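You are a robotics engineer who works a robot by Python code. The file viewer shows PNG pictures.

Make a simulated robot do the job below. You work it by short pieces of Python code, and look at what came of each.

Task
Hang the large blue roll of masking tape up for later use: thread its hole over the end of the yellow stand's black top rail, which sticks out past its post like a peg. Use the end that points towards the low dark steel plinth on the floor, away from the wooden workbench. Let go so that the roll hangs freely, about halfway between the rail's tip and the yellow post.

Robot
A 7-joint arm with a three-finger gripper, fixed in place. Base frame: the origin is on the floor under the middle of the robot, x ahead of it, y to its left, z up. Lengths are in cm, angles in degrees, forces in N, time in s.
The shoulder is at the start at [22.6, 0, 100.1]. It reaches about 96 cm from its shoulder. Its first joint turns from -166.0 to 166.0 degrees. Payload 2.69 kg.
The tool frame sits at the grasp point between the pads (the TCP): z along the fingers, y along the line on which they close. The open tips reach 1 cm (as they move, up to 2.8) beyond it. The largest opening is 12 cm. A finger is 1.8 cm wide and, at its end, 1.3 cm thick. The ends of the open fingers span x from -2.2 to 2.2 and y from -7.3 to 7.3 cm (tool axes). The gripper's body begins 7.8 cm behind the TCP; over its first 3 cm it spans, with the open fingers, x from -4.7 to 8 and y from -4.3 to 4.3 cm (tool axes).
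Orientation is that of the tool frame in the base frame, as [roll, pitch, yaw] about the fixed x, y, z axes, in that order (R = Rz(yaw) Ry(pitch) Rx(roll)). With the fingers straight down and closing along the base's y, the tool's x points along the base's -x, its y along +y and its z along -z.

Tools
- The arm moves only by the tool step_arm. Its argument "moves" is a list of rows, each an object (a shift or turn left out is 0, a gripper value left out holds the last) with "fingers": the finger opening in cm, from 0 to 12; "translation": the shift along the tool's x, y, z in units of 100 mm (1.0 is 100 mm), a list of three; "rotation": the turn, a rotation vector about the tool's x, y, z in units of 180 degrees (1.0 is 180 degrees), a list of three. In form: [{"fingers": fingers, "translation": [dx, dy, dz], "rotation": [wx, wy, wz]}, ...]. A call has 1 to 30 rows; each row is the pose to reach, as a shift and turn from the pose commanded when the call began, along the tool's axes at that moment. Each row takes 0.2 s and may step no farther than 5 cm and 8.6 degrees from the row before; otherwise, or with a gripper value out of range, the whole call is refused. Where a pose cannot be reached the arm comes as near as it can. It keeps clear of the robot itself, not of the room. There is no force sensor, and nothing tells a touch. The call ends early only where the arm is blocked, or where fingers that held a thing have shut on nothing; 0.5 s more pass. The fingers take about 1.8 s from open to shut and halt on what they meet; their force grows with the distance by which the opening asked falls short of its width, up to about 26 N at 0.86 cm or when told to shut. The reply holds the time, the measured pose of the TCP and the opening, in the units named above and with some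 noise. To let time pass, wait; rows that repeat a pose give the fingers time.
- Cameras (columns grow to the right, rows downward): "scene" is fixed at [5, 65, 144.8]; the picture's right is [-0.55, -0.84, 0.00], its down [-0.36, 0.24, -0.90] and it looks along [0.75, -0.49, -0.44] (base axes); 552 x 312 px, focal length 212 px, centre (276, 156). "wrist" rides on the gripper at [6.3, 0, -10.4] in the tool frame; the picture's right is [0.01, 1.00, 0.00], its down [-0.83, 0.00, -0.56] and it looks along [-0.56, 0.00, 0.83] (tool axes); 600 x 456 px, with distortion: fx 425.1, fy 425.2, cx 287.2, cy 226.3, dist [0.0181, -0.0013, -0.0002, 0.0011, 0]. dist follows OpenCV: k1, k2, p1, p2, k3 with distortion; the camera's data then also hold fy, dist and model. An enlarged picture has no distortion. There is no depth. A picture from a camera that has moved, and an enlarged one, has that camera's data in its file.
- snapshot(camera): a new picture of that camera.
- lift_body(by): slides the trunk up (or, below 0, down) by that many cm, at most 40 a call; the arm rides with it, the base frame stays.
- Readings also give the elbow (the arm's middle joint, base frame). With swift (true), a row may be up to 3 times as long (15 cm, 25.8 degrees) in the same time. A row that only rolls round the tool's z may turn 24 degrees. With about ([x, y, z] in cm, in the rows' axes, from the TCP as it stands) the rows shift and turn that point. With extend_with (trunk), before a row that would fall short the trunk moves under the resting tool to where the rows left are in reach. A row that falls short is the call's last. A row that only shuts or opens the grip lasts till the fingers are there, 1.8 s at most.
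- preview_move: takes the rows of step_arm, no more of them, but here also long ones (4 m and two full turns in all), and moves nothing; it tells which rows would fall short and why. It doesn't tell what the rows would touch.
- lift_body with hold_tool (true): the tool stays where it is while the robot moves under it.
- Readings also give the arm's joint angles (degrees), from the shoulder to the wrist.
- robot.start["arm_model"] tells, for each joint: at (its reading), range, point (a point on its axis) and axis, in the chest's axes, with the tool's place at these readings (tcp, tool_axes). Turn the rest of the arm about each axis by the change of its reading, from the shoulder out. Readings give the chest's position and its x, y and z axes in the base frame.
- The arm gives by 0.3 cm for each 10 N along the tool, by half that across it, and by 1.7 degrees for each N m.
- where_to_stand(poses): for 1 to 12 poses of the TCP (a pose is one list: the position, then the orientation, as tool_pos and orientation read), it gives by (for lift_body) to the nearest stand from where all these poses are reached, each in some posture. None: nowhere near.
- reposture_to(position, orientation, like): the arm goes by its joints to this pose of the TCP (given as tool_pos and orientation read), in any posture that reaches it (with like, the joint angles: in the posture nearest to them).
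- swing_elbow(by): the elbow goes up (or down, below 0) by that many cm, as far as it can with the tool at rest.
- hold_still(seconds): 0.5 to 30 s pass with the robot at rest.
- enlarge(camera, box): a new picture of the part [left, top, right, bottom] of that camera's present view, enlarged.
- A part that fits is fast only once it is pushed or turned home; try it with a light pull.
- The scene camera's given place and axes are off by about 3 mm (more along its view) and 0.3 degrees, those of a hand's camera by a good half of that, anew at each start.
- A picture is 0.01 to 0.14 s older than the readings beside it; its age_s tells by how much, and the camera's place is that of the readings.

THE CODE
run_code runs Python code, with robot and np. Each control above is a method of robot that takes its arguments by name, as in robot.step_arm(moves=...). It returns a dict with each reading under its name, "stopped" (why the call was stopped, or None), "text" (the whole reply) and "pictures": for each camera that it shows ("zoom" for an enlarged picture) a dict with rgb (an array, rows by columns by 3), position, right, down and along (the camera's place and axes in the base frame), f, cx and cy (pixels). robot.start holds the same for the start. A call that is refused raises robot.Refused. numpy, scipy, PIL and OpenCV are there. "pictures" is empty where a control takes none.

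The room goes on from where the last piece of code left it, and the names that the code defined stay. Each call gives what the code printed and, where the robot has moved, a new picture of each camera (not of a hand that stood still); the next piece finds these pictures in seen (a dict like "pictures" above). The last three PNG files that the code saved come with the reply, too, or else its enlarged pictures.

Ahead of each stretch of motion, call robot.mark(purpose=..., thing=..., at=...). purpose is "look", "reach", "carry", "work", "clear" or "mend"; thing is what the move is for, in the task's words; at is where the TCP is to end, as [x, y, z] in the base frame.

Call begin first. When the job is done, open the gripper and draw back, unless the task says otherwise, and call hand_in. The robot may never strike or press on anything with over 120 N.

Request:
begin()

```text
The code runs in /workdir/runs/start0.
clock: 0.0
tool_pos: [54.27, 1.43, 111.82]
orientation: [-180.0, 0.0, 179.9]
finger_gap: 12.0
joint angles: [62.3, 115.8, -47.9, 109.4, -47.6, 115.2, -113.0]
elbow: [39.77, -26.43, 117.99]
trunk travel left (down, up): [-57.8, 3.6]
chest position: [12.61, -0.02, 99.91]
chest axes: [[1.0, 0.0, 0.0], [0.0, 1.0, 0.0], [0.0, 0.0, 1.0]]
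at 0 s; pictures: scene, wrist
```

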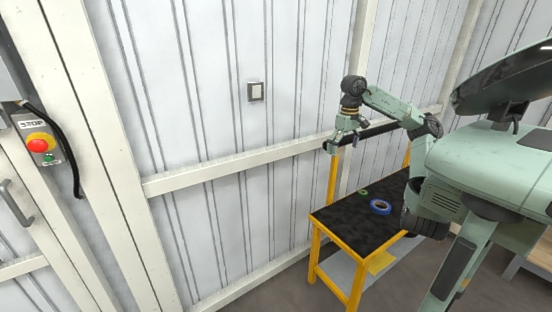

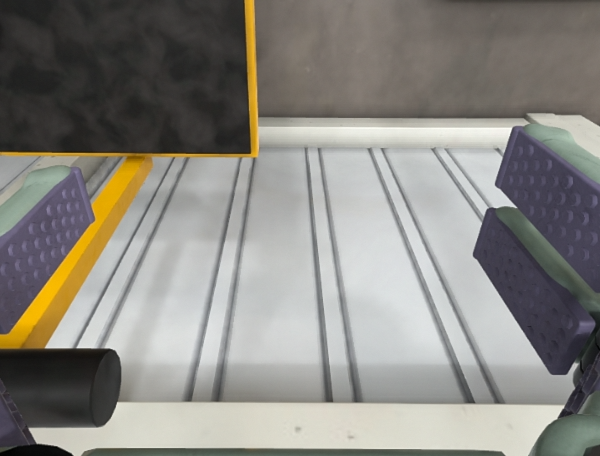

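```python
import numpy as np, cv2
from PIL import Image
print(robot.start.keys())
print(robot.start['arm_model'])
for k,p in robot.start['pictures'].items():
    print(k,{a:b for a,b in p.items() if a!='rgb'})
z1=robot.enlarge(camera='scene',box=[290,60,470,310])
z2=robot.enlarge(camera='scene',box=[340,175,420,235])
z3=robot.enlarge(camera='scene',box=[310,105,410,175])
print(z1['text'])
for z in (z1,z2,z3):
    p=z['pictures']['zoom']; print(p['rgb'].shape,{a:b for a,b in p.items() if a!='rgb'})
```

```text
dict_keys(['stopped', 'text', 'clock', 'tool_pos', 'orientation', 'finger_gap', 'joint angles', 'elbow', 'trunk travel left (down, up)', 'chest position', 'chest axes', 'pictures', 'arm_model'])
{'at': [62.31, 115.81, -47.86, 109.36, -47.6, 115.16, -113.0], 'range': [[-164.0, 164.0], [-66.0, 124.0], [-147.0, 147.0], [2.0, 147.0], [-164.0, 164.0], [-115.0, 115.0], [-172.0, 172.0]], 'point': [[10.0, 0.0, 10.0], [10.0, 0.0, 0.0], [14.52, -8.61, 4.7], [26.9, -26.57, 17.81], [32.96, -18.92, 24.87], [41.6, 1.49, 35.28], [41.6, 1.49, 28.28]], 'axis': [[0.0, 0.0, -1.0], [-0.8855, -0.4647, 0.0], [0.4183, -0.7971, 0.4354], [-0.7442, -0.0259, 0.6675], [0.3527, 0.8334, 0.4256], [-0.9207, 0.3902, -0.0011], [0.0012, 0.0, -1.0]], 'slides': [False, False, False, False, False, False, False], 'tcp': [41.62, 1.48, 11.74], 'tool_axes': [[-1.0, -0.0006, -0.0012], [-0.0006, 1.0, 0.0], [0.0012, 0.0, -1.0]]}
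scene {'position': array([  5. ,  65. , 144.8]), 'right': array([-0.55  , -0.8352,  0.    ]), 'down': array([-0.3642,  0.2398, -0.8999]), 'along': array([ 0.7516, -0.4949, -0.436 ]), 'f': 212.4, 'cx': 276.0, 'cy': 156.0, 'age_s': 0.043}
wrist {'position': array([ 48.02,   1.4 , 122.11]), 'right': array([-4.3e-03,  1.0e+00,  1.0e-04]), 'down': array([0.8309, 0.0036, 0.5565]), 'along': array([ 0.5565,  0.0025, -0.8309]), 'f': 425.1, 'cx': 287.2, 'cy': 226.3, 'fy': 425.2, 'dist': array([ 0.0181, -0.0013, -0.0002,  0.0011,  0.    ]), 'model': 'radial', 'age_s': 0.02}
1.25 times; it has an f, cx and cy of its own
(312, 552, 3) {'position': array([  5. ,  65. , 144.8]), 'right': array([-0.55  , -0.8352,  0.    ]), 'down': array([-0.3642,  0.2398, -0.8999]), 'along': array([ 0.7516, -0.4949, -0.436 ]), 'f': 265.0, 'cx': 207.6, 'cy': 119.8, 'age_s': 0.043}
(312, 552, 3) {'position': array([  5. ,  65. , 144.8]), 'right': array([-0.55  , -0.8352,  0.    ]), 'down': array([-0.3642,  0.2398, -0.8999]), 'along': array([ 0.7516, -0.4949, -0.436 ]), 'f': 1104.2, 'cx': -264.8, 'cy': -98.8, 'age_s': 0.043}
(312, 552, 3) {'position': array([  5. ,  65. , 144.8]), 'right': array([-0.55  , -0.8352,  0.    ]), 'down': array([-0.3642,  0.2398, -0.8999]), 'along': array([ 0.7516, -0.4949, -0.436 ]), 'f': 946.5, 'cx': -98.4, 'cy': 227.3, 'age_s': 0.043}
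at 0 s; pictures: 002_zoom.png, 003_zoom.png, 004_zoom.png
```

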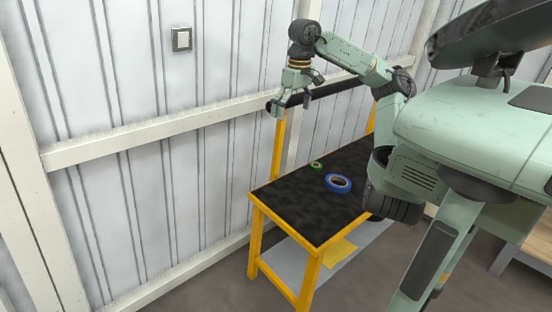

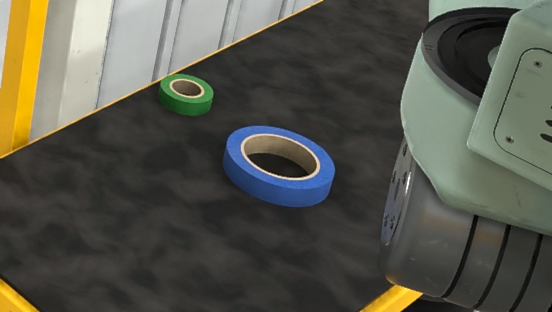

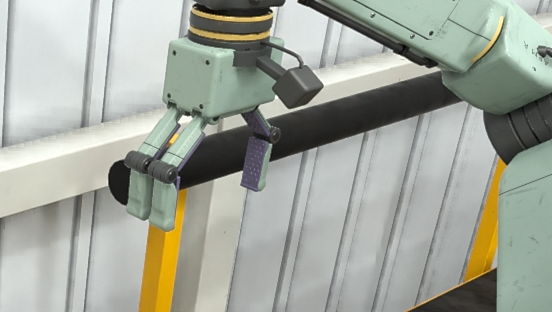

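```python
def save(p,name,s=2):
    im=Image.fromarray(p['rgb']); im=im.resize((int(im.width*s),int(im.height*s)),Image.LANCZOS); im.save(name)
def cam(p): return {a:b for a,b in p.items() if a!='rgb'}
S0=robot.start['pictures']['scene']; W0=robot.start['pictures']['wrist']
save(S0,'s0.png',2.5); save(W0,'w0.png',2)
zw=robot.enlarge(camera='wrist',box=[0,300,200,452])['pictures']['zoom']
save(zw,'zw.png',1.5); print(cam(zw))
```

```text
{'position': array([ 48.02,   1.4 , 122.11]), 'right': array([-4.3e-03,  1.0e+00,  1.0e-04]), 'down': array([0.8309, 0.0036, 0.5565]), 'along': array([ 0.5565,  0.0025, -0.8309]), 'f': 1273.6, 'cx': 857.7, 'cy': -219.6, 'age_s': 0.02}
at 0 s; pictures: s0.png, w0.png, zw.png
```

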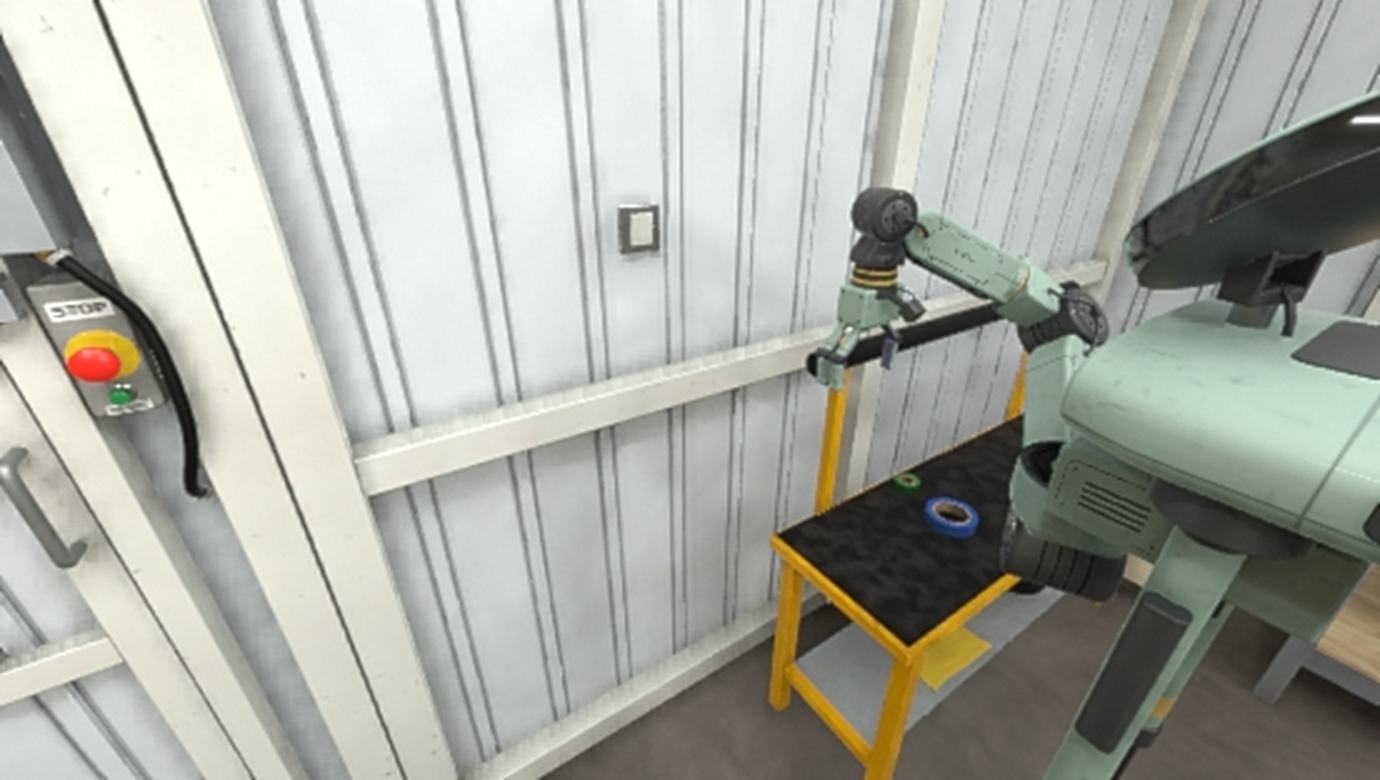

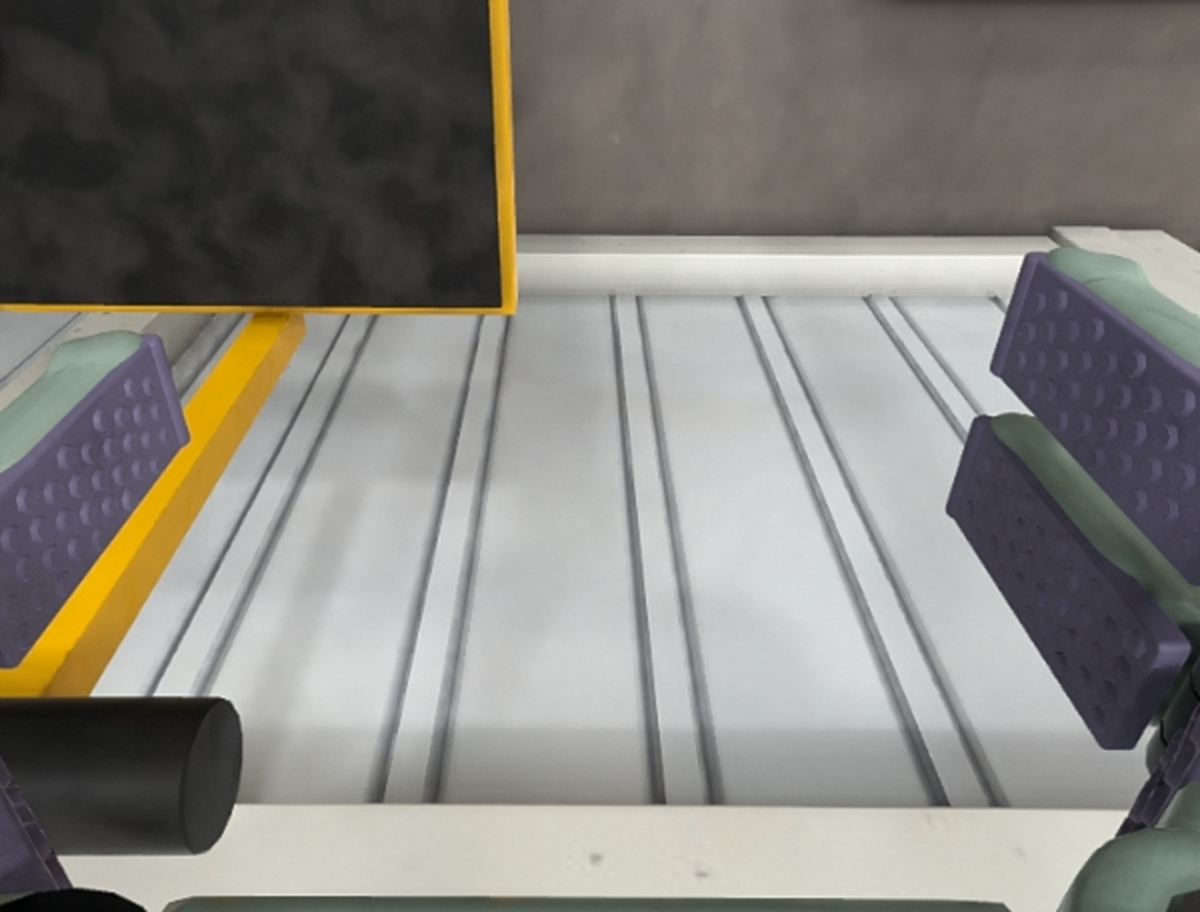

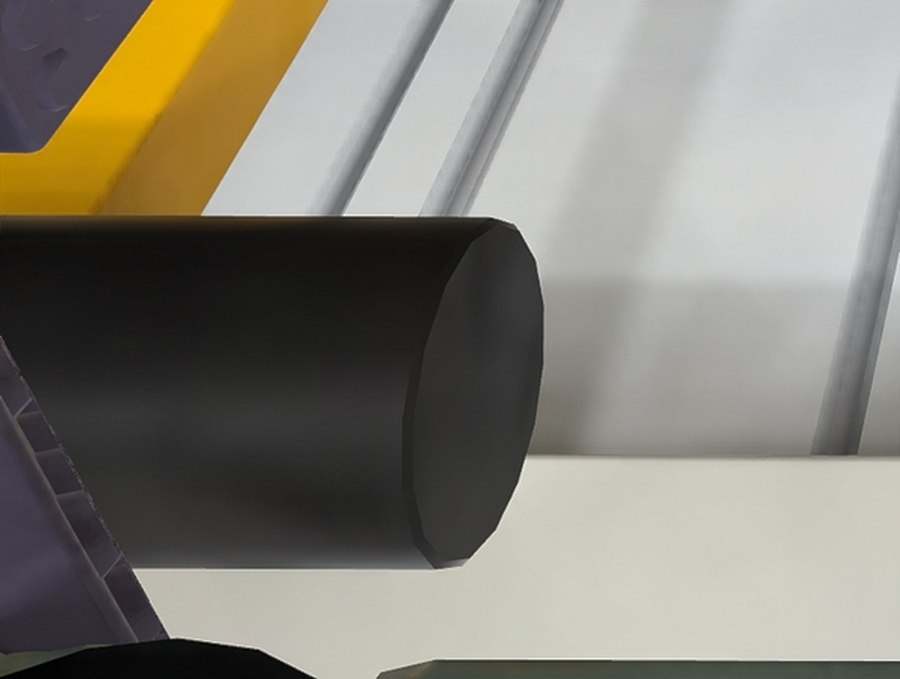

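```python
def Z(c,box): return robot.enlarge(camera=c,box=box)['pictures']['zoom']
za=Z('scene',[305,130,365,164]); save(za,'a.png',2); print(cam(za))
zb=Z('scene',[295,185,387,237]); save(zb,'b.png',2); print(cam(zb))
zc=Z('wrist',[100,100,280,237]); save(zc,'c.png',2); print(cam(zc))
```

```text
{'position': array([  5. ,  65. , 144.8]), 'right': array([-0.55  , -0.8352,  0.    ]), 'down': array([-0.3642,  0.2398, -0.8999]), 'along': array([ 0.7516, -0.4949, -0.436 ]), 'f': 1948.7, 'cx': -265.4, 'cy': 238.6, 'age_s': 0.043}
{'position': array([  5. ,  65. , 144.8]), 'right': array([-0.55  , -0.8352,  0.    ]), 'down': array([-0.3642,  0.2398, -0.8999]), 'along': array([ 0.7516, -0.4949, -0.436 ]), 'f': 1274.1, 'cx': -114.0, 'cy': -174.0, 'age_s': 0.043}
{'position': array([ 48.02,   1.4 , 122.11]), 'right': array([-4.3e-03,  1.0e+00,  1.0e-04]), 'down': array([0.8309, 0.0036, 0.5565]), 'along': array([ 0.5565,  0.0025, -0.8309]), 'f': 1408.2, 'cx': 621.4, 'cy': 417.6, 'age_s': 0.02}
at 0 s; pictures: a.png, b.png, c.png
```

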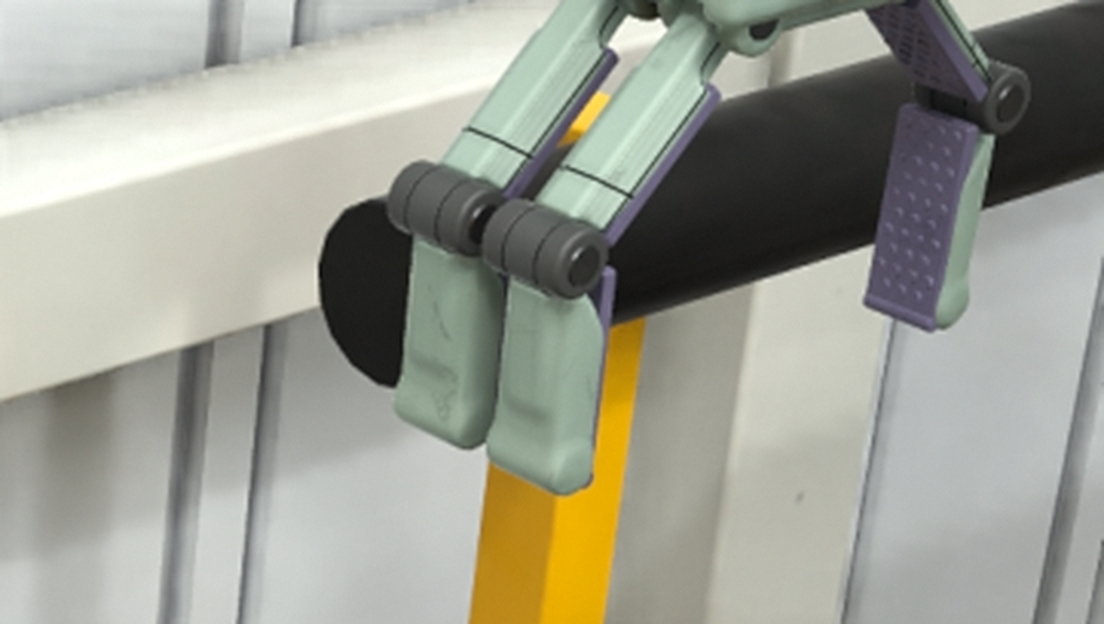

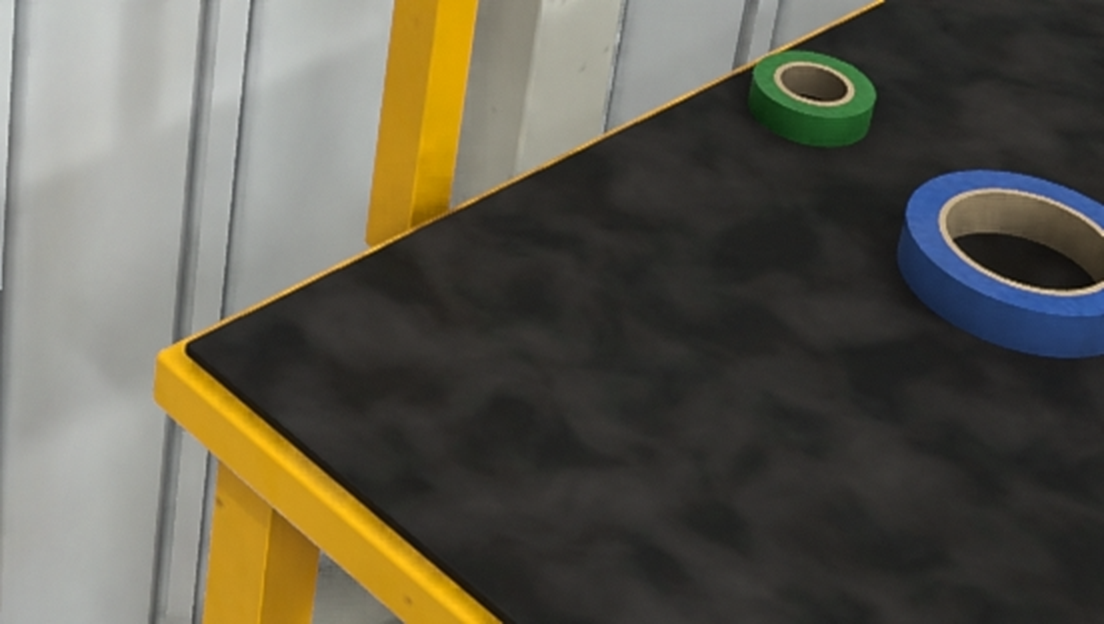

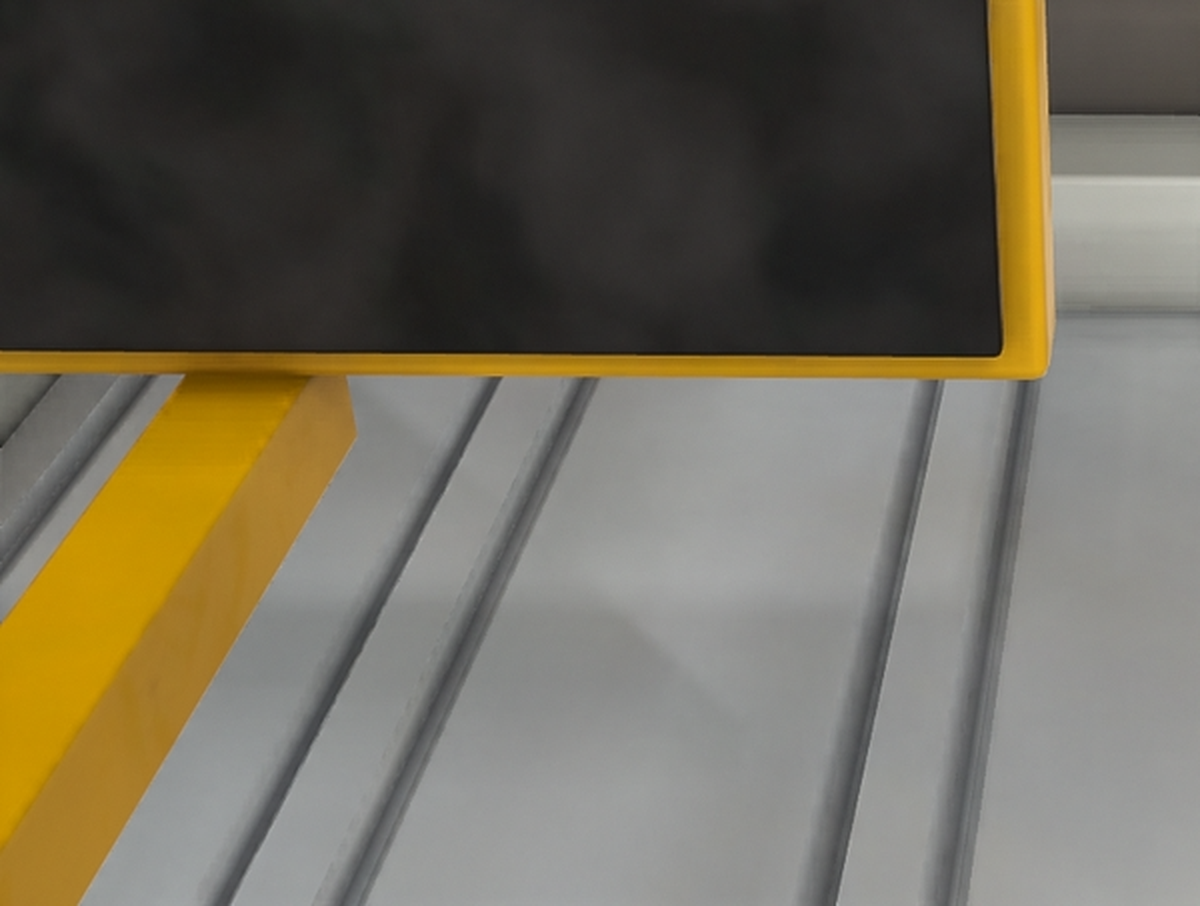

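```python
def ray(p,u,v,s=1):
    u=(u+0.5)/s-0.5 if s!=1 else u; v=(v+0.5)/s-0.5 if s!=1 else v
    if 'dist' in p:
        K=np.array([[p['f'],0,p['cx']],[0,p['fy'],p['cy']],[0,0,1]])
        x,y=cv2.undistortPoints(np.array([[[u,v]]],float),K,p['dist'])[0,0]
    else:
        x=(u-p['cx'])/p['f']; y=(v-p['cy'])/p['f']
    d=p['along']+x*p['right']+y*p['down']
    return np.array(p['position'],float),d/np.linalg.norm(d)
def tri(*rs):
    A=np.zeros((3,3));b=np.zeros(3)
    for o,d in rs:
        M=np.eye(3)-np.outer(d,d);A+=M;b+=M@o
    X=np.linalg.solve(A,b)
    return X,[float(np.linalg.norm(np.cross(X-o,d))) for o,d in rs]
def onp(r,ax,val):
    o,d=r; return o+d*(val-o[ax])/d[ax]
def proj(p,X):
    X=np.atleast_2d(X)-p['position']
    c=np.stack([X@p['right'],X@p['down'],X@p['along']],1)
    if 'dist' in p:
        K=np.array([[p['f'],0,p['cx']],[0,p['fy'],p['cy']],[0,0,1]])
        return cv2.projectPoints(c,np.zeros(3),np.zeros(3),K,p['dist'])[0][:,0]
    return np.stack([p['cx']+p['f']*c[:,0]/c[:,2],p['cy']+p['f']*c[:,1]/c[:,2]],1)
np.set_printoptions(precision=2,suppress=True)
print('mat corner',tri(ray(zb,186,345,2),ray(zc,1002,356,2)))
print('post bottom far corner',tri(ray(zb,366,243,2),ray(zc,357,432,2)))
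print('rail tip',tri(ray(za,385,293,2),ray(zw,476,393,1.5)))
zt=tri(ray(zb,186,345,2),ray(zc,1002,356,2))[0][2]
p=z2['pictures']['zoom']
for h in (2.4,):
  print('roll',onp(ray(p,280,155),2,zt+h),onp(ray(p,226,146),2,zt+h),onp(ray(p,335,168),2,zt+h))
  print('green',onp(ray(p,186,88),2,zt+1.9))
print('near corner',onp(ray(S0,908,646,2.5),2,zt))
zr=Z('scene',[360,193,404,219]); save(zr,'a.png',2); print(cam(zr))
```

```text
mat corner (array([74.79, -4.33, 61.23]), [0.5488100984735598, 0.5488100984735644])
post bottom far corner (array([ 78.85, -21.1 ,  57.13]), [0.49407978397898605, 0.49407978397899244])
rail tip (array([ 75.51, -12.05, 101.99]), [0.4688115598151104, 0.4688115598151245])
roll [ 55.07 -42.56  63.63] [ 59.46 -38.84  63.63] [ 50.32 -45.63  63.63]
green [ 69.62 -45.42  63.13]
near corner [38.82 -4.4  61.23]
{'position': array([  5. ,  65. , 144.8]), 'right': array([-0.55, -0.84,  0.  ]), 'down': array([-0.36,  0.24, -0.9 ]), 'along': array([ 0.75, -0.49, -0.44]), 'f': 2548.3, 'cx': -996.0, 'cy': -444.0, 'age_s': 0.043}
at 0 s; pictures: a.png
```

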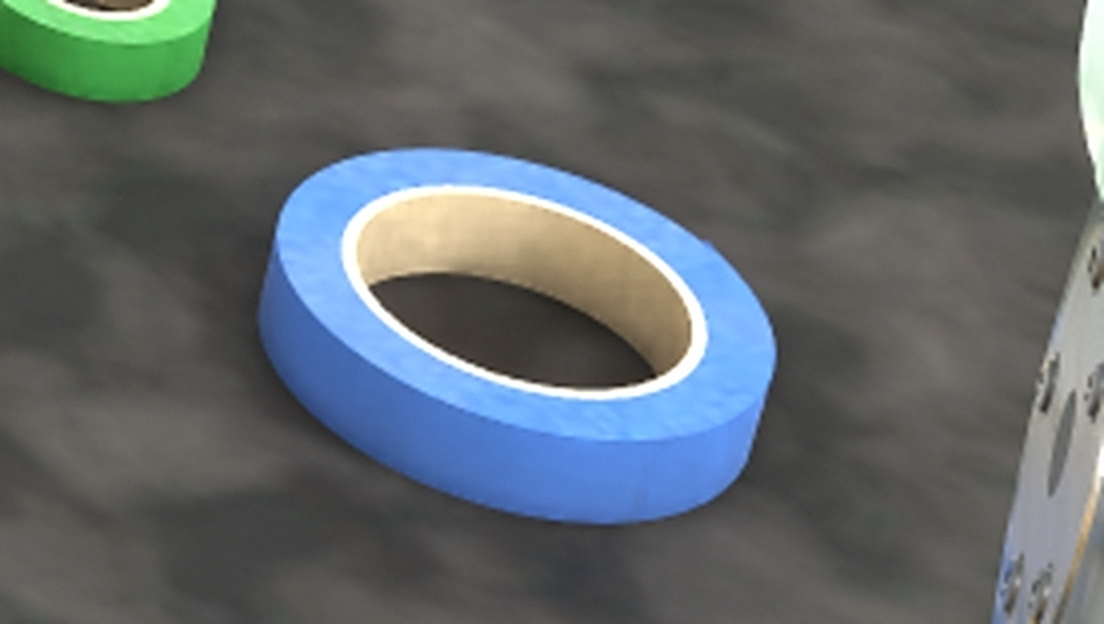

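```python
from scipy.optimize import least_squares
from scipy.spatial.transform import Rotation as Rot
def circ(P):
    P=np.array(P)[:,:2]; A=np.c_[2*P,np.ones(len(P))]; s=np.linalg.lstsq(A,(P**2).sum(1),rcond=None)[0]
    r=np.sqrt(s[2]+s[0]**2+s[1]**2); return s[:2],r,np.linalg.norm(P-s[:2],axis=1)-r
outer=[(277,235),(300,185),(360,155),(430,149),(520,160),(620,194),(700,243),(755,300),(776,352),(755,402),(690,434),(610,440),(520,428),(420,392),(340,338),(292,282)]
inner=[(357,250),(385,209),(450,194),(530,205),(610,239),(670,286),(693,335),(665,375),(595,389),(520,377),(440,343),(380,297)]
bot=[(260,325),(290,385),(350,438),(430,485),(520,514),(600,523),(680,514),(735,485)]
for h in (2.0,2.4,2.8,3.2):
    print(h,circ([onp(ray(zr,u,v,2),2,zt+h) for u,v in outer])[:2],circ([onp(ray(zr,u,v,2),2,zt+h) for u,v in inner])[:2])
print(circ([onp(ray(zr,u,v,2),2,zt) for u,v in bot]))
# rail radius
o,d1=ray(zw,300,216,1.5); _,d2=ray(zw,300,569,1.5)
a1=np.arctan2(d1[2],d1[0]);a2=np.arctan2(d2[2],d2[0])
D=np.hypot(75.51-o[0],101.99-o[2]); print('rail r',D*np.sin(abs(a1-a2)/2),np.degrees([a1,a2]))
# post edges
for nm,p_,s,pts in (('front/+y',zc,2,[(308,377),(0,850)]),('front/+y',zw,1.5,[(100,212),(225,0)])):
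    for q in pts: print(nm,[onp(ray(p_,*q,s),0,x) for x in (75,76)])
for nm,p_,s,pts in (('back/+y',zc,2,[(357,432),(80,903)]),('back/+y',zw,1.5,[(203,212),(327,0)])):
    for q in pts: print(nm,[onp(ray(p_,*q,s),0,x) for x in (78,79)])
for nm,p_,s,pts in (('front/-y',zc,2,[(184,377),(0,622)]),):
    for q in pts: print(nm,[onp(ray(p_,*q,s),0,x) for x in (75,76)])
ze=Z('scene',[380,180,552,312]); save(ze,'a.png',2)
ze=Z('wrist',[400,0,600,152]); save(ze,'b.png',1.5)
ze=Z('scene',[310,110,450,190]); save(ze,'c.png',2)
```

```text
2.0 (array([ 55.21, -42.87]), np.float64(5.6369129854513575)) (array([ 55.2 , -42.92]), np.float64(3.732865091988514))
2.4 (array([ 54.97, -42.34]), np.float64(5.60927058722589)) (array([ 54.95, -42.4 ]), np.float64(3.7145597990635526))
2.8 (array([ 54.72, -41.81]), np.float64(5.581628189000326)) (array([ 54.71, -41.87]), np.float64(3.6962545061382515))
3.2 (array([ 54.48, -41.29]), np.float64(5.553985790774746)) (array([ 54.46, -41.34]), np.float64(3.6779492132124822))
(array([ 54.88, -42.38]), np.float64(5.668047663434608), array([ 0.03, -0.01, -0.07,  0.03,  0.04, -0.  , -0.01, -0.01]))
rail r 2.742017719515046 [-40.18 -30.95]
front/+y [array([ 75.  , -19.68,  63.27]), array([ 76.  , -20.46,  61.09])]
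front/+y [array([ 75.  , -19.65,  82.4 ]), array([ 76.  , -20.43,  80.93])]
front/+y [array([ 75.  , -19.58,  99.25]), array([ 76.  , -20.35,  98.4 ])]
front/+y [array([ 75.  , -19.84,  93.86]), array([ 76.  , -20.63,  92.81])]
back/+y [array([ 78.  , -19.97,  59.88]), array([ 79.  , -20.68,  57.81])]
back/+y [array([ 78.  , -19.89,  79.71]), array([ 79. , -20.6,  78.3])]
back/+y [array([ 78.  , -19.88,  96.7 ]), array([ 79.  , -20.59,  95.85])]
back/+y [array([ 78.  , -19.93,  90.71]), array([ 79.  , -20.64,  89.66])]
front/-y [array([ 75.  , -22.48,  63.3 ]), array([ 76.  , -23.36,  61.12])]
front/-y [array([ 75.  , -22.52,  74.55]), array([ 76.  , -23.41,  72.79])]
at 0 s; pictures: a.png, b.png, c.png
```

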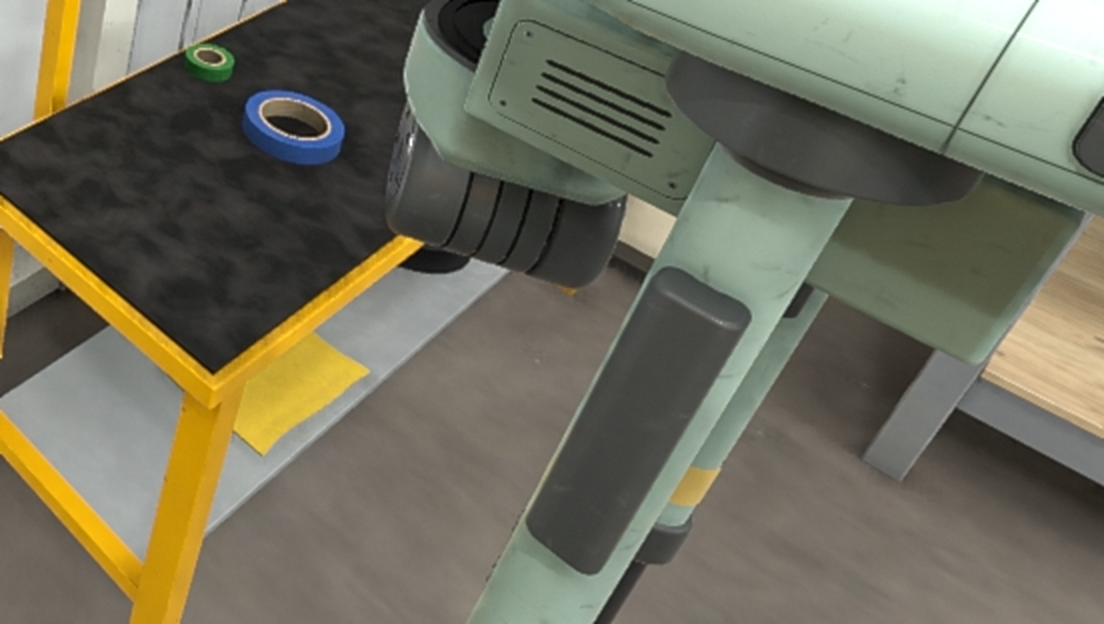

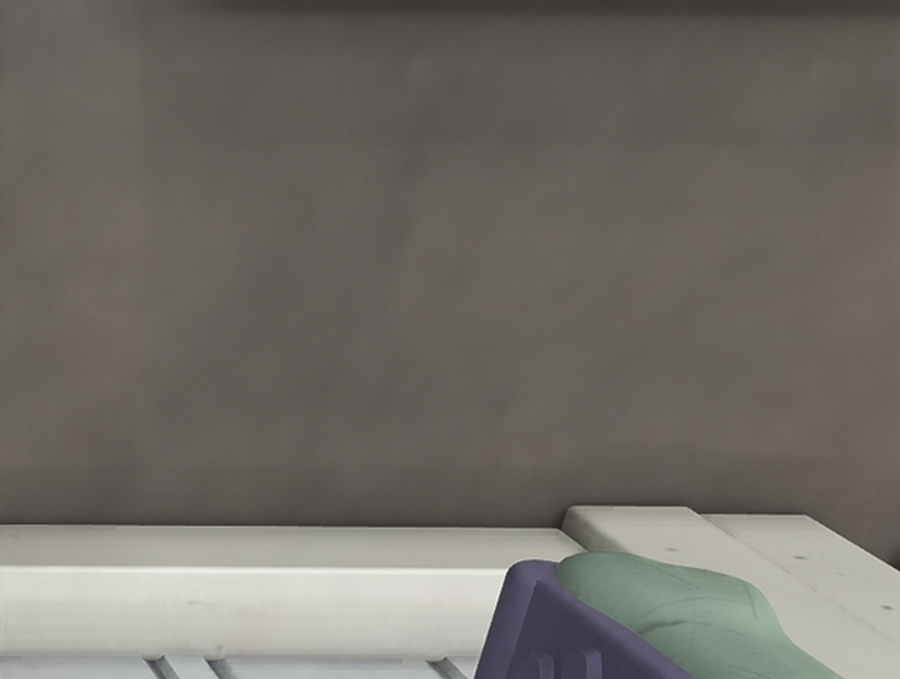

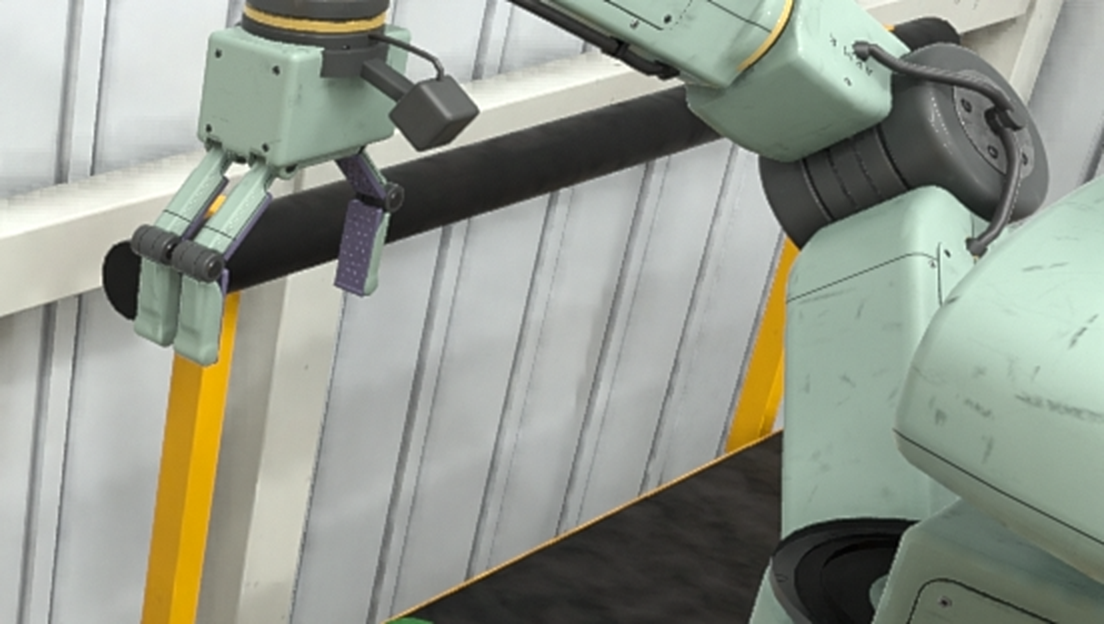

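```python
print('floor beam front',onp(ray(W0,700,236,2),2,0), onp(ray(S0,620,742,2.5),2,0))
for x in (84,86,88,90,92,94):
    print(x,onp(ray(W0,600,804,2),0,x),onp(ray(S0,600,429,2.5),0,x),onp(ray(za,150,358,2),0,x))
AM=robot.start['arm_model']
def fk(q,chest):
    R=np.eye(3);t=np.zeros(3);pts=[]
    for i in range(7):
        a=np.array(AM['axis'][i]);a=a/np.linalg.norm(a);p=np.array(AM['point'][i])
        pts.append(R@p+t+chest)
        Ri=Rot.from_rotvec(a*np.radians(q[i]-AM['at'][i])).as_matrix()
        t=t+R@(p-Ri@p);R=R@Ri
    return R@np.array(AM['tcp'])+t+chest,R@np.array(AM['tool_axes']).T,np.array(pts)
def RofO(o): return Rot.from_euler('xyz',o,degrees=True).as_matrix()
def OofR(R): return Rot.from_matrix(R).as_euler('xyz',degrees=True)
def rows(P0,R0,poses,fingers=None):
    out=[]
    for P,R in poses:
        r={'translation':(R0.T@(np.array(P)-P0)/10).tolist(),'rotation':(Rot.from_matrix(R0.T@R).as_rotvec()/np.pi).tolist()}
        if fingers is not None: r['fingers']=fingers
        out.append(r)
    return out
P0=np.array(robot.start['tool_pos']);R0=RofO(robot.start['orientation'])
Rd=np.diag([-1.,1,-1])
def Rz(a): return Rot.from_euler('z',a,degrees=True).as_matrix()
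Rh=np.array([[0,0,-1.],[1,0,0],[0,-1,0]]).T
print(np.linalg.det(Rh))
for yaw in (-45,-60,-90):
    Rg=Rz(yaw)@Rd
    poses=[([55,-42.4,78],Rg),([55,-42.4,63],Rg),([55,-41,72],Rg),([62,-8,95],Rh),([75.5,-5,102],Rh),([75.5,-16,102],Rh)]
    r=robot.preview_move(moves=rows(P0,R0,poses)); print(yaw,r)
```

```text
floor beam front [91.23 20.02  0.  ] [86.99 33.41  0.  ]
84 [84.    2.73 98.  ] [84.   32.71 96.51] [ 84.   -11.78  96.42]
86 [86.    2.81 96.66] [86.   31.89 95.29] [ 86.   -13.72  95.19]
88 [88.    2.88 95.32] [88.   31.08 94.07] [ 88.   -15.67  93.97]
90 [90.    2.95 93.98] [90.   30.26 92.84] [ 90.   -17.61  92.74]
92 [92.    3.03 92.64] [92.   29.44 91.62] [ 92.   -19.56  91.52]
94 [94.   3.1 91.3] [94.   28.62 90.4 ] [ 94.   -21.5   90.29]
1.0
-45 {'stopped': None, 'text': 'would fall short: row 4, 5, 6 (row 4: joint 2, 6 at its end (1 is at the shoulder); short by 11.0 cm and 27.0 degrees; another posture of the arm reaches the last pose; with extend_with the robot looks for a place from which the rows are in reach)', 'would fall short': 'row 4, 5, 6 (row 4: joint 2, 6 at its end (1 is at the shoulder); short by 11.0 cm and 27.0 degrees; another posture of the arm reaches the last pose; with extend_with the robot looks for a place from which the rows are in reach)', 'pictures': {}}
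-60 {'stopped': None, 'text': 'would fall short: row 4, 5, 6 (row 4: joint 2, 6 at its end (1 is at the shoulder); short by 11.0 cm and 27.0 degrees; another posture of the arm reaches the last pose; with extend_with the robot looks for a place from which the rows are in reach)', 'would fall short': 'row 4, 5, 6 (row 4: joint 2, 6 at its end (1 is at the shoulder); short by 11.0 cm and 27.0 degrees; another posture of the arm reaches the last pose; with extend_with the robot looks for a place from which the rows are in reach)', 'pictures': {}}
-90 {'stopped': None, 'text': 'would fall short: row 4, 5, 6 (row 4: joint 2, 6 at its end (1 is at the shoulder); short by 11.1 cm and 27.0 degrees; another posture of the arm reaches the last pose; with extend_with the robot looks for a place from which the rows are in reach)', 'would fall short': 'row 4, 5, 6 (row 4: joint 2, 6 at its end (1 is at the shoulder); short by 11.1 cm and 27.0 degrees; another posture of the arm reaches the last pose; with extend_with the robot looks for a place from which the rows are in reach)', 'pictures': {}}
at 0 s; pictures: scene, wrist
```

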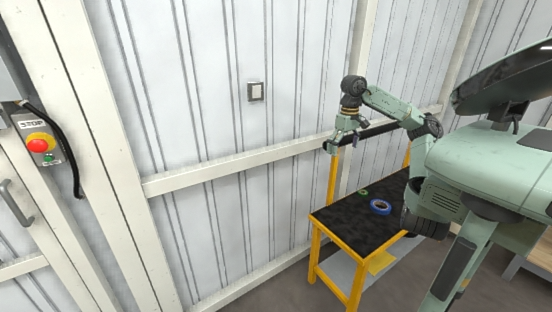

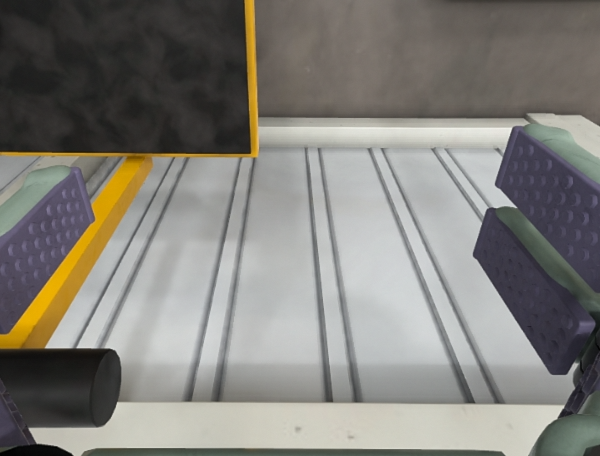

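```python
chest=np.array(robot.start['chest position']); q0=np.array(robot.start['joint angles'])
lo=np.array(AM['range'])[:,0];hi=np.array(AM['range'])[:,1]
def ik(P,R,qi,w=1e-3,ch=None):
    ch=chest if ch is None else ch
    def f(q):
        p,r,_=fk(q,ch)
        return np.r_[p-P,Rot.from_matrix(r.T@R).as_rotvec()*30,w*(q-qi)]
    s=least_squares(f,np.clip(qi,lo+1,hi-1),bounds=(lo,hi))
    return s.x,np.linalg.norm(s.fun[:6])
rng=np.random.default_rng(0)
np.set_printoptions(precision=1,suppress=True,linewidth=150)
def sols(P,R,n=50):
    out=[]
    for i in range(n):
        q,e=ik(np.array(P),R,rng.uniform(lo,hi))
        if e<0.1: out.append((min((q-lo).min(),(hi-q).min()),q))
    out.sort(key=lambda a:a[1][0])
    for m,q in out: print(round(m),q,fk(q,chest)[2][3])
print('hang');sols([75.5,-16,102],Rh,40)
print('grasp');sols([55,-42.4,63],Rz(-90)@Rd,40)
```

```text
hang
0 [-55.7 100.6  96.6  95.9 164.  -51.5  99.7] [ 45.5  27.3 106.1]
0 [-55.7 100.6  96.6  95.9 164.  -51.5  99.7] [ 45.5  27.3 106.1]
23 [-55.6 101.5  97.4  95.9 -17.5  51.8 -79.3] [ 45.5  27.2 106.6]
0 [ -55.1   82.    79.6   95.9 -164.   -51.5   75.8] [45.9 27.3 95.5]
14 [-53.9 109.6 105.3  95.9 149.4 -55.1 110.2] [ 45.5  25.6 111.1]
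48 [ -53.6   75.8   73.5   95.9   26.3   53.8 -111.7] [46.2 26.3 92. ]
51 [ -52.    71.4   68.9   95.9   33.3   56.1 -116.6] [46.5 25.2 89.6]
18 [ -51.8   70.7   68.2   95.9 -145.6  -56.5   62.7] [46.5 25.  89.2]
20 [ -51.4   69.8   67.2   95.9 -144.2  -57.1   61.7] [46.5 24.7 88.8]
7 [-51.  117.  113.6  95.9 138.2 -59.7 117.7] [ 45.7  23.4 115. ]
26 [ -49.3   65.8   62.4   95.9 -138.1  -59.8   57.7] [46.8 23.4 86.7]
0 [-46.7 124.  123.   95.9 -51.8  65.6 -56.2] [ 46.   20.4 118.4]
44 [ -44.5   59.1   52.9   95.9   51.9   65.7 -128.5] [47.4 20.4 83.2]
40 [ -41.6   56.    47.8   95.9 -123.6  -68.8   49.1] [47.7 18.7 81.8]
37 [ -31.    49.1   31.6   95.9 -112.2  -78.5   43.8] [48.6 13.4 78.6]
32 [ -25.5   46.9   23.7   95.9   72.2   82.8 -137.8] [48.9 11.  77.7]
31 [ -24.3   46.6   22.    95.9 -106.9  -83.7   41.9] [49.  10.5 77.5]
14 [   0.6   44.9  -11.8   95.9   89.3  101.4 -140.9] [50.5  0.4 76.9]
13 [   0.8   45.   -12.1   95.9   89.4  101.5 -140.9] [50.5  0.3 76.9]
0 [  17.6   50.5  -35.7   95.9  102.1  115.  -139.4] [51.5 -7.  79.2]
0 [  17.6   50.5  -35.7   95.9  102.1  115.  -139.4] [51.5 -7.  79.2]
0 [  17.6   50.5  -35.8   95.9  -77.8 -115.    40.6] [51.5 -7.  79.2]
0 [  17.6   50.5  -35.8   95.9  -77.8 -115.    40.6] [51.5 -7.  79.2]
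0 [  17.6   50.5  -35.8   95.9  -77.8 -115.    40.6] [51.5 -7.  79.2]
0 [  17.6   50.5  -35.8   95.9  -77.8 -115.    40.6] [51.5 -7.  79.2]
0 [ 130.6  -66.  -117.4   95.9   41.6   59.7 -122.1] [46.8 23.4 86.7]
grasp
4 [ -86.6  -45.3  118.4   92.3   42.2 -111.5   67.4] [ 24.1 -26.9  75.8]
7 [ -83.6  -50.   111.5   92.3   48.5 -107.8   71.2] [ 22.7 -28.6  77.8]
0 [-79.5 -66.   93.3  92.3  66.1 -94.   80.2] [ 20.1 -33.1  85.5]
0 [-79.5 -66.   93.3  92.3  66.1 -94.   80.2] [ 20.1 -33.1  85.5]
0 [-79.5 -66.   93.3  92.3  66.1 -94.   80.2] [ 20.1 -33.1  85.5]
26 [  4.6  71.4  91.8  92.2 -71.3 -89.   -7.3] [56.3 -6.3 88.3]
0 [  4.7  73.5  93.8  92.3 106.7  87.  172. ] [56.7 -6.4 89.5]
19 [  4.9  63.7  84.3  92.2 -63.8 -96.1  -4.4] [54.6 -6.3 84.3]
2 [  6.8  85.6 105.3  92.3  95.1  74.9 169.6] [57.8 -7.7 96.2]
3 [  9.7  93.7 113.6  92.3  86.9  66.3 169.5] [ 57.6  -9.3 100.8]
0 [  12.3   44.7   60.5   92.3  138.6  112.  -172. ] [47.9 -8.7 75.5]
0 [ 16.2 104.8 127.   92.3  73.3  53.8 172. ] [ 55.8 -12.6 107. ]
0 [  16.3   40.6   52.9   92.3  145.1  115.  -167.8] [45.9 -9.7 74. ]
0 [  16.3   40.6   52.8   92.2  -34.8 -115.    12.3] [45.8 -9.8 73.9]
0 [  16.3   40.6   52.8   92.2  -34.8 -115.    12.3] [45.8 -9.8 73.9]
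0 [  16.3   40.6   52.8   92.2  -34.8 -115.    12.3] [45.8 -9.8 73.9]
0 [  76.5  115.8 -147.    92.3  129.5  -39.5   72.4] [ 32.4 -32.3 112.9]
2 [  77.5  115.1 -145.4   92.2  -52.4   40.4 -106.5] [ 31.9 -32.6 112.6]
11 [  83.4  110.8 -136.5   92.3  116.9  -46.2   78.9] [ 29.  -34.1 110.3]
0 [  88.9   40.5  -52.8   92.2   34.8 -115.    62.5] [ 25.9 -25.   73.9]
0 [  88.9   40.5  -52.8   92.2   34.8 -115.    62.5] [ 25.9 -25.   73.9]
19 [  89.   104.8 -127.    92.2  -73.3   53.7  -97.2] [ 26.1 -35.3 107. ]
20 [  89.6  104.1 -126.1   92.3  105.7  -54.5   83.1] [ 25.7 -35.4 106.6]
27 [  93.9   97.1 -117.3   92.2  -83.2   62.6  -95.1] [ 23.3 -36.1 102.7]
34 [  97.2   89.5 -109.2   92.2  -91.3   70.8  -94.6] [ 21.4 -36.1  98.5]
39 [  98.4   85.5 -105.3   92.3   84.7  -75.    85.1] [ 20.7 -36.   96.2]
37 [  99.1   82.8 -102.7   92.2  -97.8   77.7  -95.2] [ 20.4 -35.7  94.7]
26 [ 100.6   71.9  -92.3   92.2 -108.2   88.5  -97.7] [ 19.8 -34.3  88.6]
25 [100.6  70.7 -91.2  92.3  70.6 -89.6  81.9] [ 19.8 -34.   87.9]
at 0 s; pictures: none, as the robot has not moved
```

```python
from scipy.spatial.transform import Slerp
def sl(Ra,Rb,t): return Slerp([0,1],Rot.from_matrix([Ra,Rb]))(t).as_matrix()
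def Ry(a): return Rot.from_euler('y',a,degrees=True).as_matrix()
Rg=Rz(-90)@Rd
base=[([55,-42.4,78],Rg),([55,-42.4,63],Rg),([55,-42.4,70],Rg)]
end=[([75.5,-6,102],Rh),([75.5,-16,102],Rh)]
tests={
 'A':[([55,-50,85],Rh),([60,-30,100],Rh),([63,-8,102],Rh)],
 'B':[([55,-45,105],sl(Rg,Rh,.7)),([60,-35,110],Rh),([63,-8,104],Rh)],
 'C':[([55,-45,115],Rh),([70,-8,115],Rh)],
 'D':[([60,-42,100],Rh),([63,-8,102],Rh)],
 'E':[([55,-25,85],sl(Rg,Rh,.3)),([70,-5,98],sl(Rg,Rh,.6))],
}
for k,v in tests.items():
    try: print(k,robot.preview_move(moves=rows(P0,R0,base+v+end))['text'])
    except Exception as e: print(k,e)
qa,_=ik(np.array([55,-42.4,72]),Rg,np.array([97,89,-109,92,-91,71,-95.]))
for Pb,qi in (([68,-5,101],[-15,45,0,96,85,100,-141.]),([73,-5,101],[-15,45,0,96,85,100,-141.]),([73,-5,101],[-35,47,24,96,72,90,-138.])):
    qb,e=ik(np.array(Pb,float),Rh,np.array(qi)); print(qa,qb,e)
    for t in np.linspace(0,1,11):
        p,R,pts=fk(qa+(qb-qa)*t,chest); print(round(t,1),p,np.round(R[:,2],2).tolist(),pts[3],pts[5])
```

```text
A would fall short: row 5, 6, 7, 8 (row 5: the arm would meet the robot's body; short by 15.8 cm and 0.0 degrees; another posture of the arm reaches the last pose; with extend_with the robot looks for a place from which the rows are in reach)
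B would fall short: row 5, 6, 7, 8 (row 5: the arm would meet the robot's body; short by 7.9 cm and 19.0 degrees; another posture of the arm reaches the last pose; with extend_with the robot looks for a place from which the rows are in reach)
C would fall short: row 5, 6, 7 (row 5: the arm would meet the robot's body; short by 39.1 cm and 0.0 degrees; another posture of the arm reaches the last pose; with extend_with the robot looks for a place from which the rows are in reach)
D would fall short: row 4, 5, 6, 7 (row 4: the arm would meet the robot's body; short by 2.2 cm and 7.0 degrees; another posture of the arm reaches the last pose; with extend_with the robot looks for a place from which the rows are in reach)
E would fall short: row 5, 6, 7 (row 5: joint 2, 6 at its end (1 is at the shoulder); short by 5.5 cm and 6.0 degrees; another posture of the arm reaches the last pose; with extend_with the robot looks for a place from which the rows are in reach)
[  99.3   96.4 -102.2   95.8  -84.7   77.3  -94.8] [ -18.9   38.4   -4.2  105.8   73.1  104.8 -146.9] 4.434977084238209e-05
0.0 [ 55.  -42.4  72. ] [-0.0, -0.0, -1.0] [ 20.2 -36.  103.2] [ 55.  -42.4  95.5]
0.1 [ 65.6 -24.9  76.8] [0.08, 0.37, -0.93] [ 27.7 -35.8 100.1] [ 63.8 -33.5  98.6]
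0.2 [68.8 -7.9 84.8] [-0.03, 0.69, -0.72] [ 34.9 -33.9  97.1] [ 69.4 -24.1 101.8]
0.3 [65.9  5.  94.8] [-0.27, 0.86, -0.43] [ 41.3 -30.4  94.1] [ 72.3 -15.3 104.9]
0.4 [ 59.9  11.6 105. ] [-0.57, 0.82, -0.1] [ 46.6 -25.6  91. ] [ 73.3  -7.5 107.5]
0.5 [ 53.9  11.8 113.6] [-0.81, 0.55, 0.19] [ 50.5 -19.8  88. ] [ 73.1  -1.2 109.2]
0.6 [ 50.9   7.3 119. ] [-0.91, 0.14, 0.39] [ 52.7 -13.5  85.1] [ 72.3   4.  109.9]
0.7 [ 51.8   1.  120.2] [-0.83, -0.31, 0.46] [53.3 -7.1 82.1] [ 71.5   8.2 109.4]
0.8 [ 56.3  -4.2 117.2] [-0.61, -0.69, 0.41] [52.3 -1.  79.3] [ 70.5  11.9 107.7]
0.9 [ 62.4  -6.4 110.4] [-0.3, -0.92, 0.24] [49.9  4.2 76.5] [ 69.4  15.4 104.8]
1.0 [ 68.  -5. 101.] [-0.0, -1.0, -0.0] [46.3  8.4 73.9] [ 68.   18.5 101. ]
[  99.3   96.4 -102.2   95.8  -84.7   77.3  -94.8] [ -17.7   43.6   -3.5   95.3   76.   104.9 -141.1] 2.0916561320734303e-05
0.0 [ 55.  -42.4  72. ] [-0.0, -0.0, -1.0] [ 20.2 -36.  103.2] [ 55.  -42.4  95.5]
0.1 [ 65.7 -25.8  77.1] [0.08, 0.36, -0.93] [ 27.7 -35.8 100.5] [ 63.8 -34.3  99. ]
0.2 [69.6 -9.4 85.4] [0.0, 0.69, -0.73] [ 34.8 -34.   97.7] [ 69.6 -25.6 102.5]
0.3 [67.7  3.4 95.7] [-0.23, 0.88, -0.43] [ 41.2 -30.7  95. ] [ 73.  -17.2 105.7]
0.4 [ 62.4  10.2 106.2] [-0.52, 0.85, -0.09] [ 46.5 -26.1  92.3] [ 74.6  -9.8 108.3]
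0.5 [ 57.   10.6 115.2] [-0.77, 0.6, 0.22] [ 50.6 -20.5  89.6] [ 75.1  -3.5 110.1]
0.6 [ 54.4   6.3 120.9] [-0.88, 0.2, 0.43] [ 53.2 -14.3  86.9] [ 75.1   1.7 110.8]
0.7 [ 55.7   0.1 122.3] [-0.82, -0.26, 0.51] [54.2 -7.9 84.1] [ 74.9   6.3 110.2]
0.8 [ 60.5  -5.1 119. ] [-0.6, -0.66, 0.45] [53.7 -1.7 81.4] [ 74.6  10.5 108.3]
0.9 [ 67.1  -7.  111.5] [-0.29, -0.92, 0.27] [51.7  3.8 78.8] [ 74.   14.6 105.2]
1.0 [ 73.  -5. 101.] [0.0, -1.0, -0.0] [48.6  8.5 76.2] [ 73.   18.5 101. ]
[  99.3   96.4 -102.2   95.8  -84.7   77.3  -94.8] [ -35.8   45.6   21.3   95.3   64.9   92.8 -136.7] 1.743417204285859e-05
0.0 [ 55.  -42.4  72. ] [-0.0, -0.0, -1.0] [ 20.2 -36.  103.2] [ 55.  -42.4  95.5]
0.1 [ 68.1 -24.7  79. ] [0.14, 0.35, -0.93] [ 28.8 -35.7 100.7] [ 64.9 -32.9 100.8]
0.2 [72.4 -6.7 89.1] [0.08, 0.69, -0.72] [ 36.9 -33.2  98.3] [ 70.6 -22.9 106.1]
0.3 [ 69.4   7.1 100.9] [-0.16, 0.89, -0.42] [ 43.9 -29.   95.8] [ 73.2 -13.9 110.8]
0.4 [ 62.4  13.9 112.4] [-0.48, 0.87, -0.09] [ 49.6 -23.2  93.3] [ 73.7  -6.7 114.5]
0.5 [ 55.6  13.3 121.7] [-0.76, 0.62, 0.21] [ 53.5 -16.4  90.7] [ 73.5  -1.2 116.7]
0.6 [ 52.4   7.5 126.9] [-0.89, 0.19, 0.42] [55.6 -9.1 88.1] [ 73.3   3.  117.2]
0.7 [ 54.    0.1 127.2] [-0.83, -0.28, 0.49] [55.7 -1.8 85.3] [ 73.5   6.6 115.7]
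0.8 [ 59.7  -5.6 122.4] [-0.6, -0.68, 0.43] [53.9  5.  82.6] [ 73.8  10.3 112.3]
0.9 [ 66.9  -7.4 113.2] [-0.29, -0.92, 0.25] [50.6 10.9 79.8] [ 73.8  14.3 107.3]
1.0 [ 73.  -5. 101.] [0.0, -1.0, -0.0] [46.1 15.3 77.1] [ 73.   18.5 101. ]
at 0 s; pictures: scene, wrist
```

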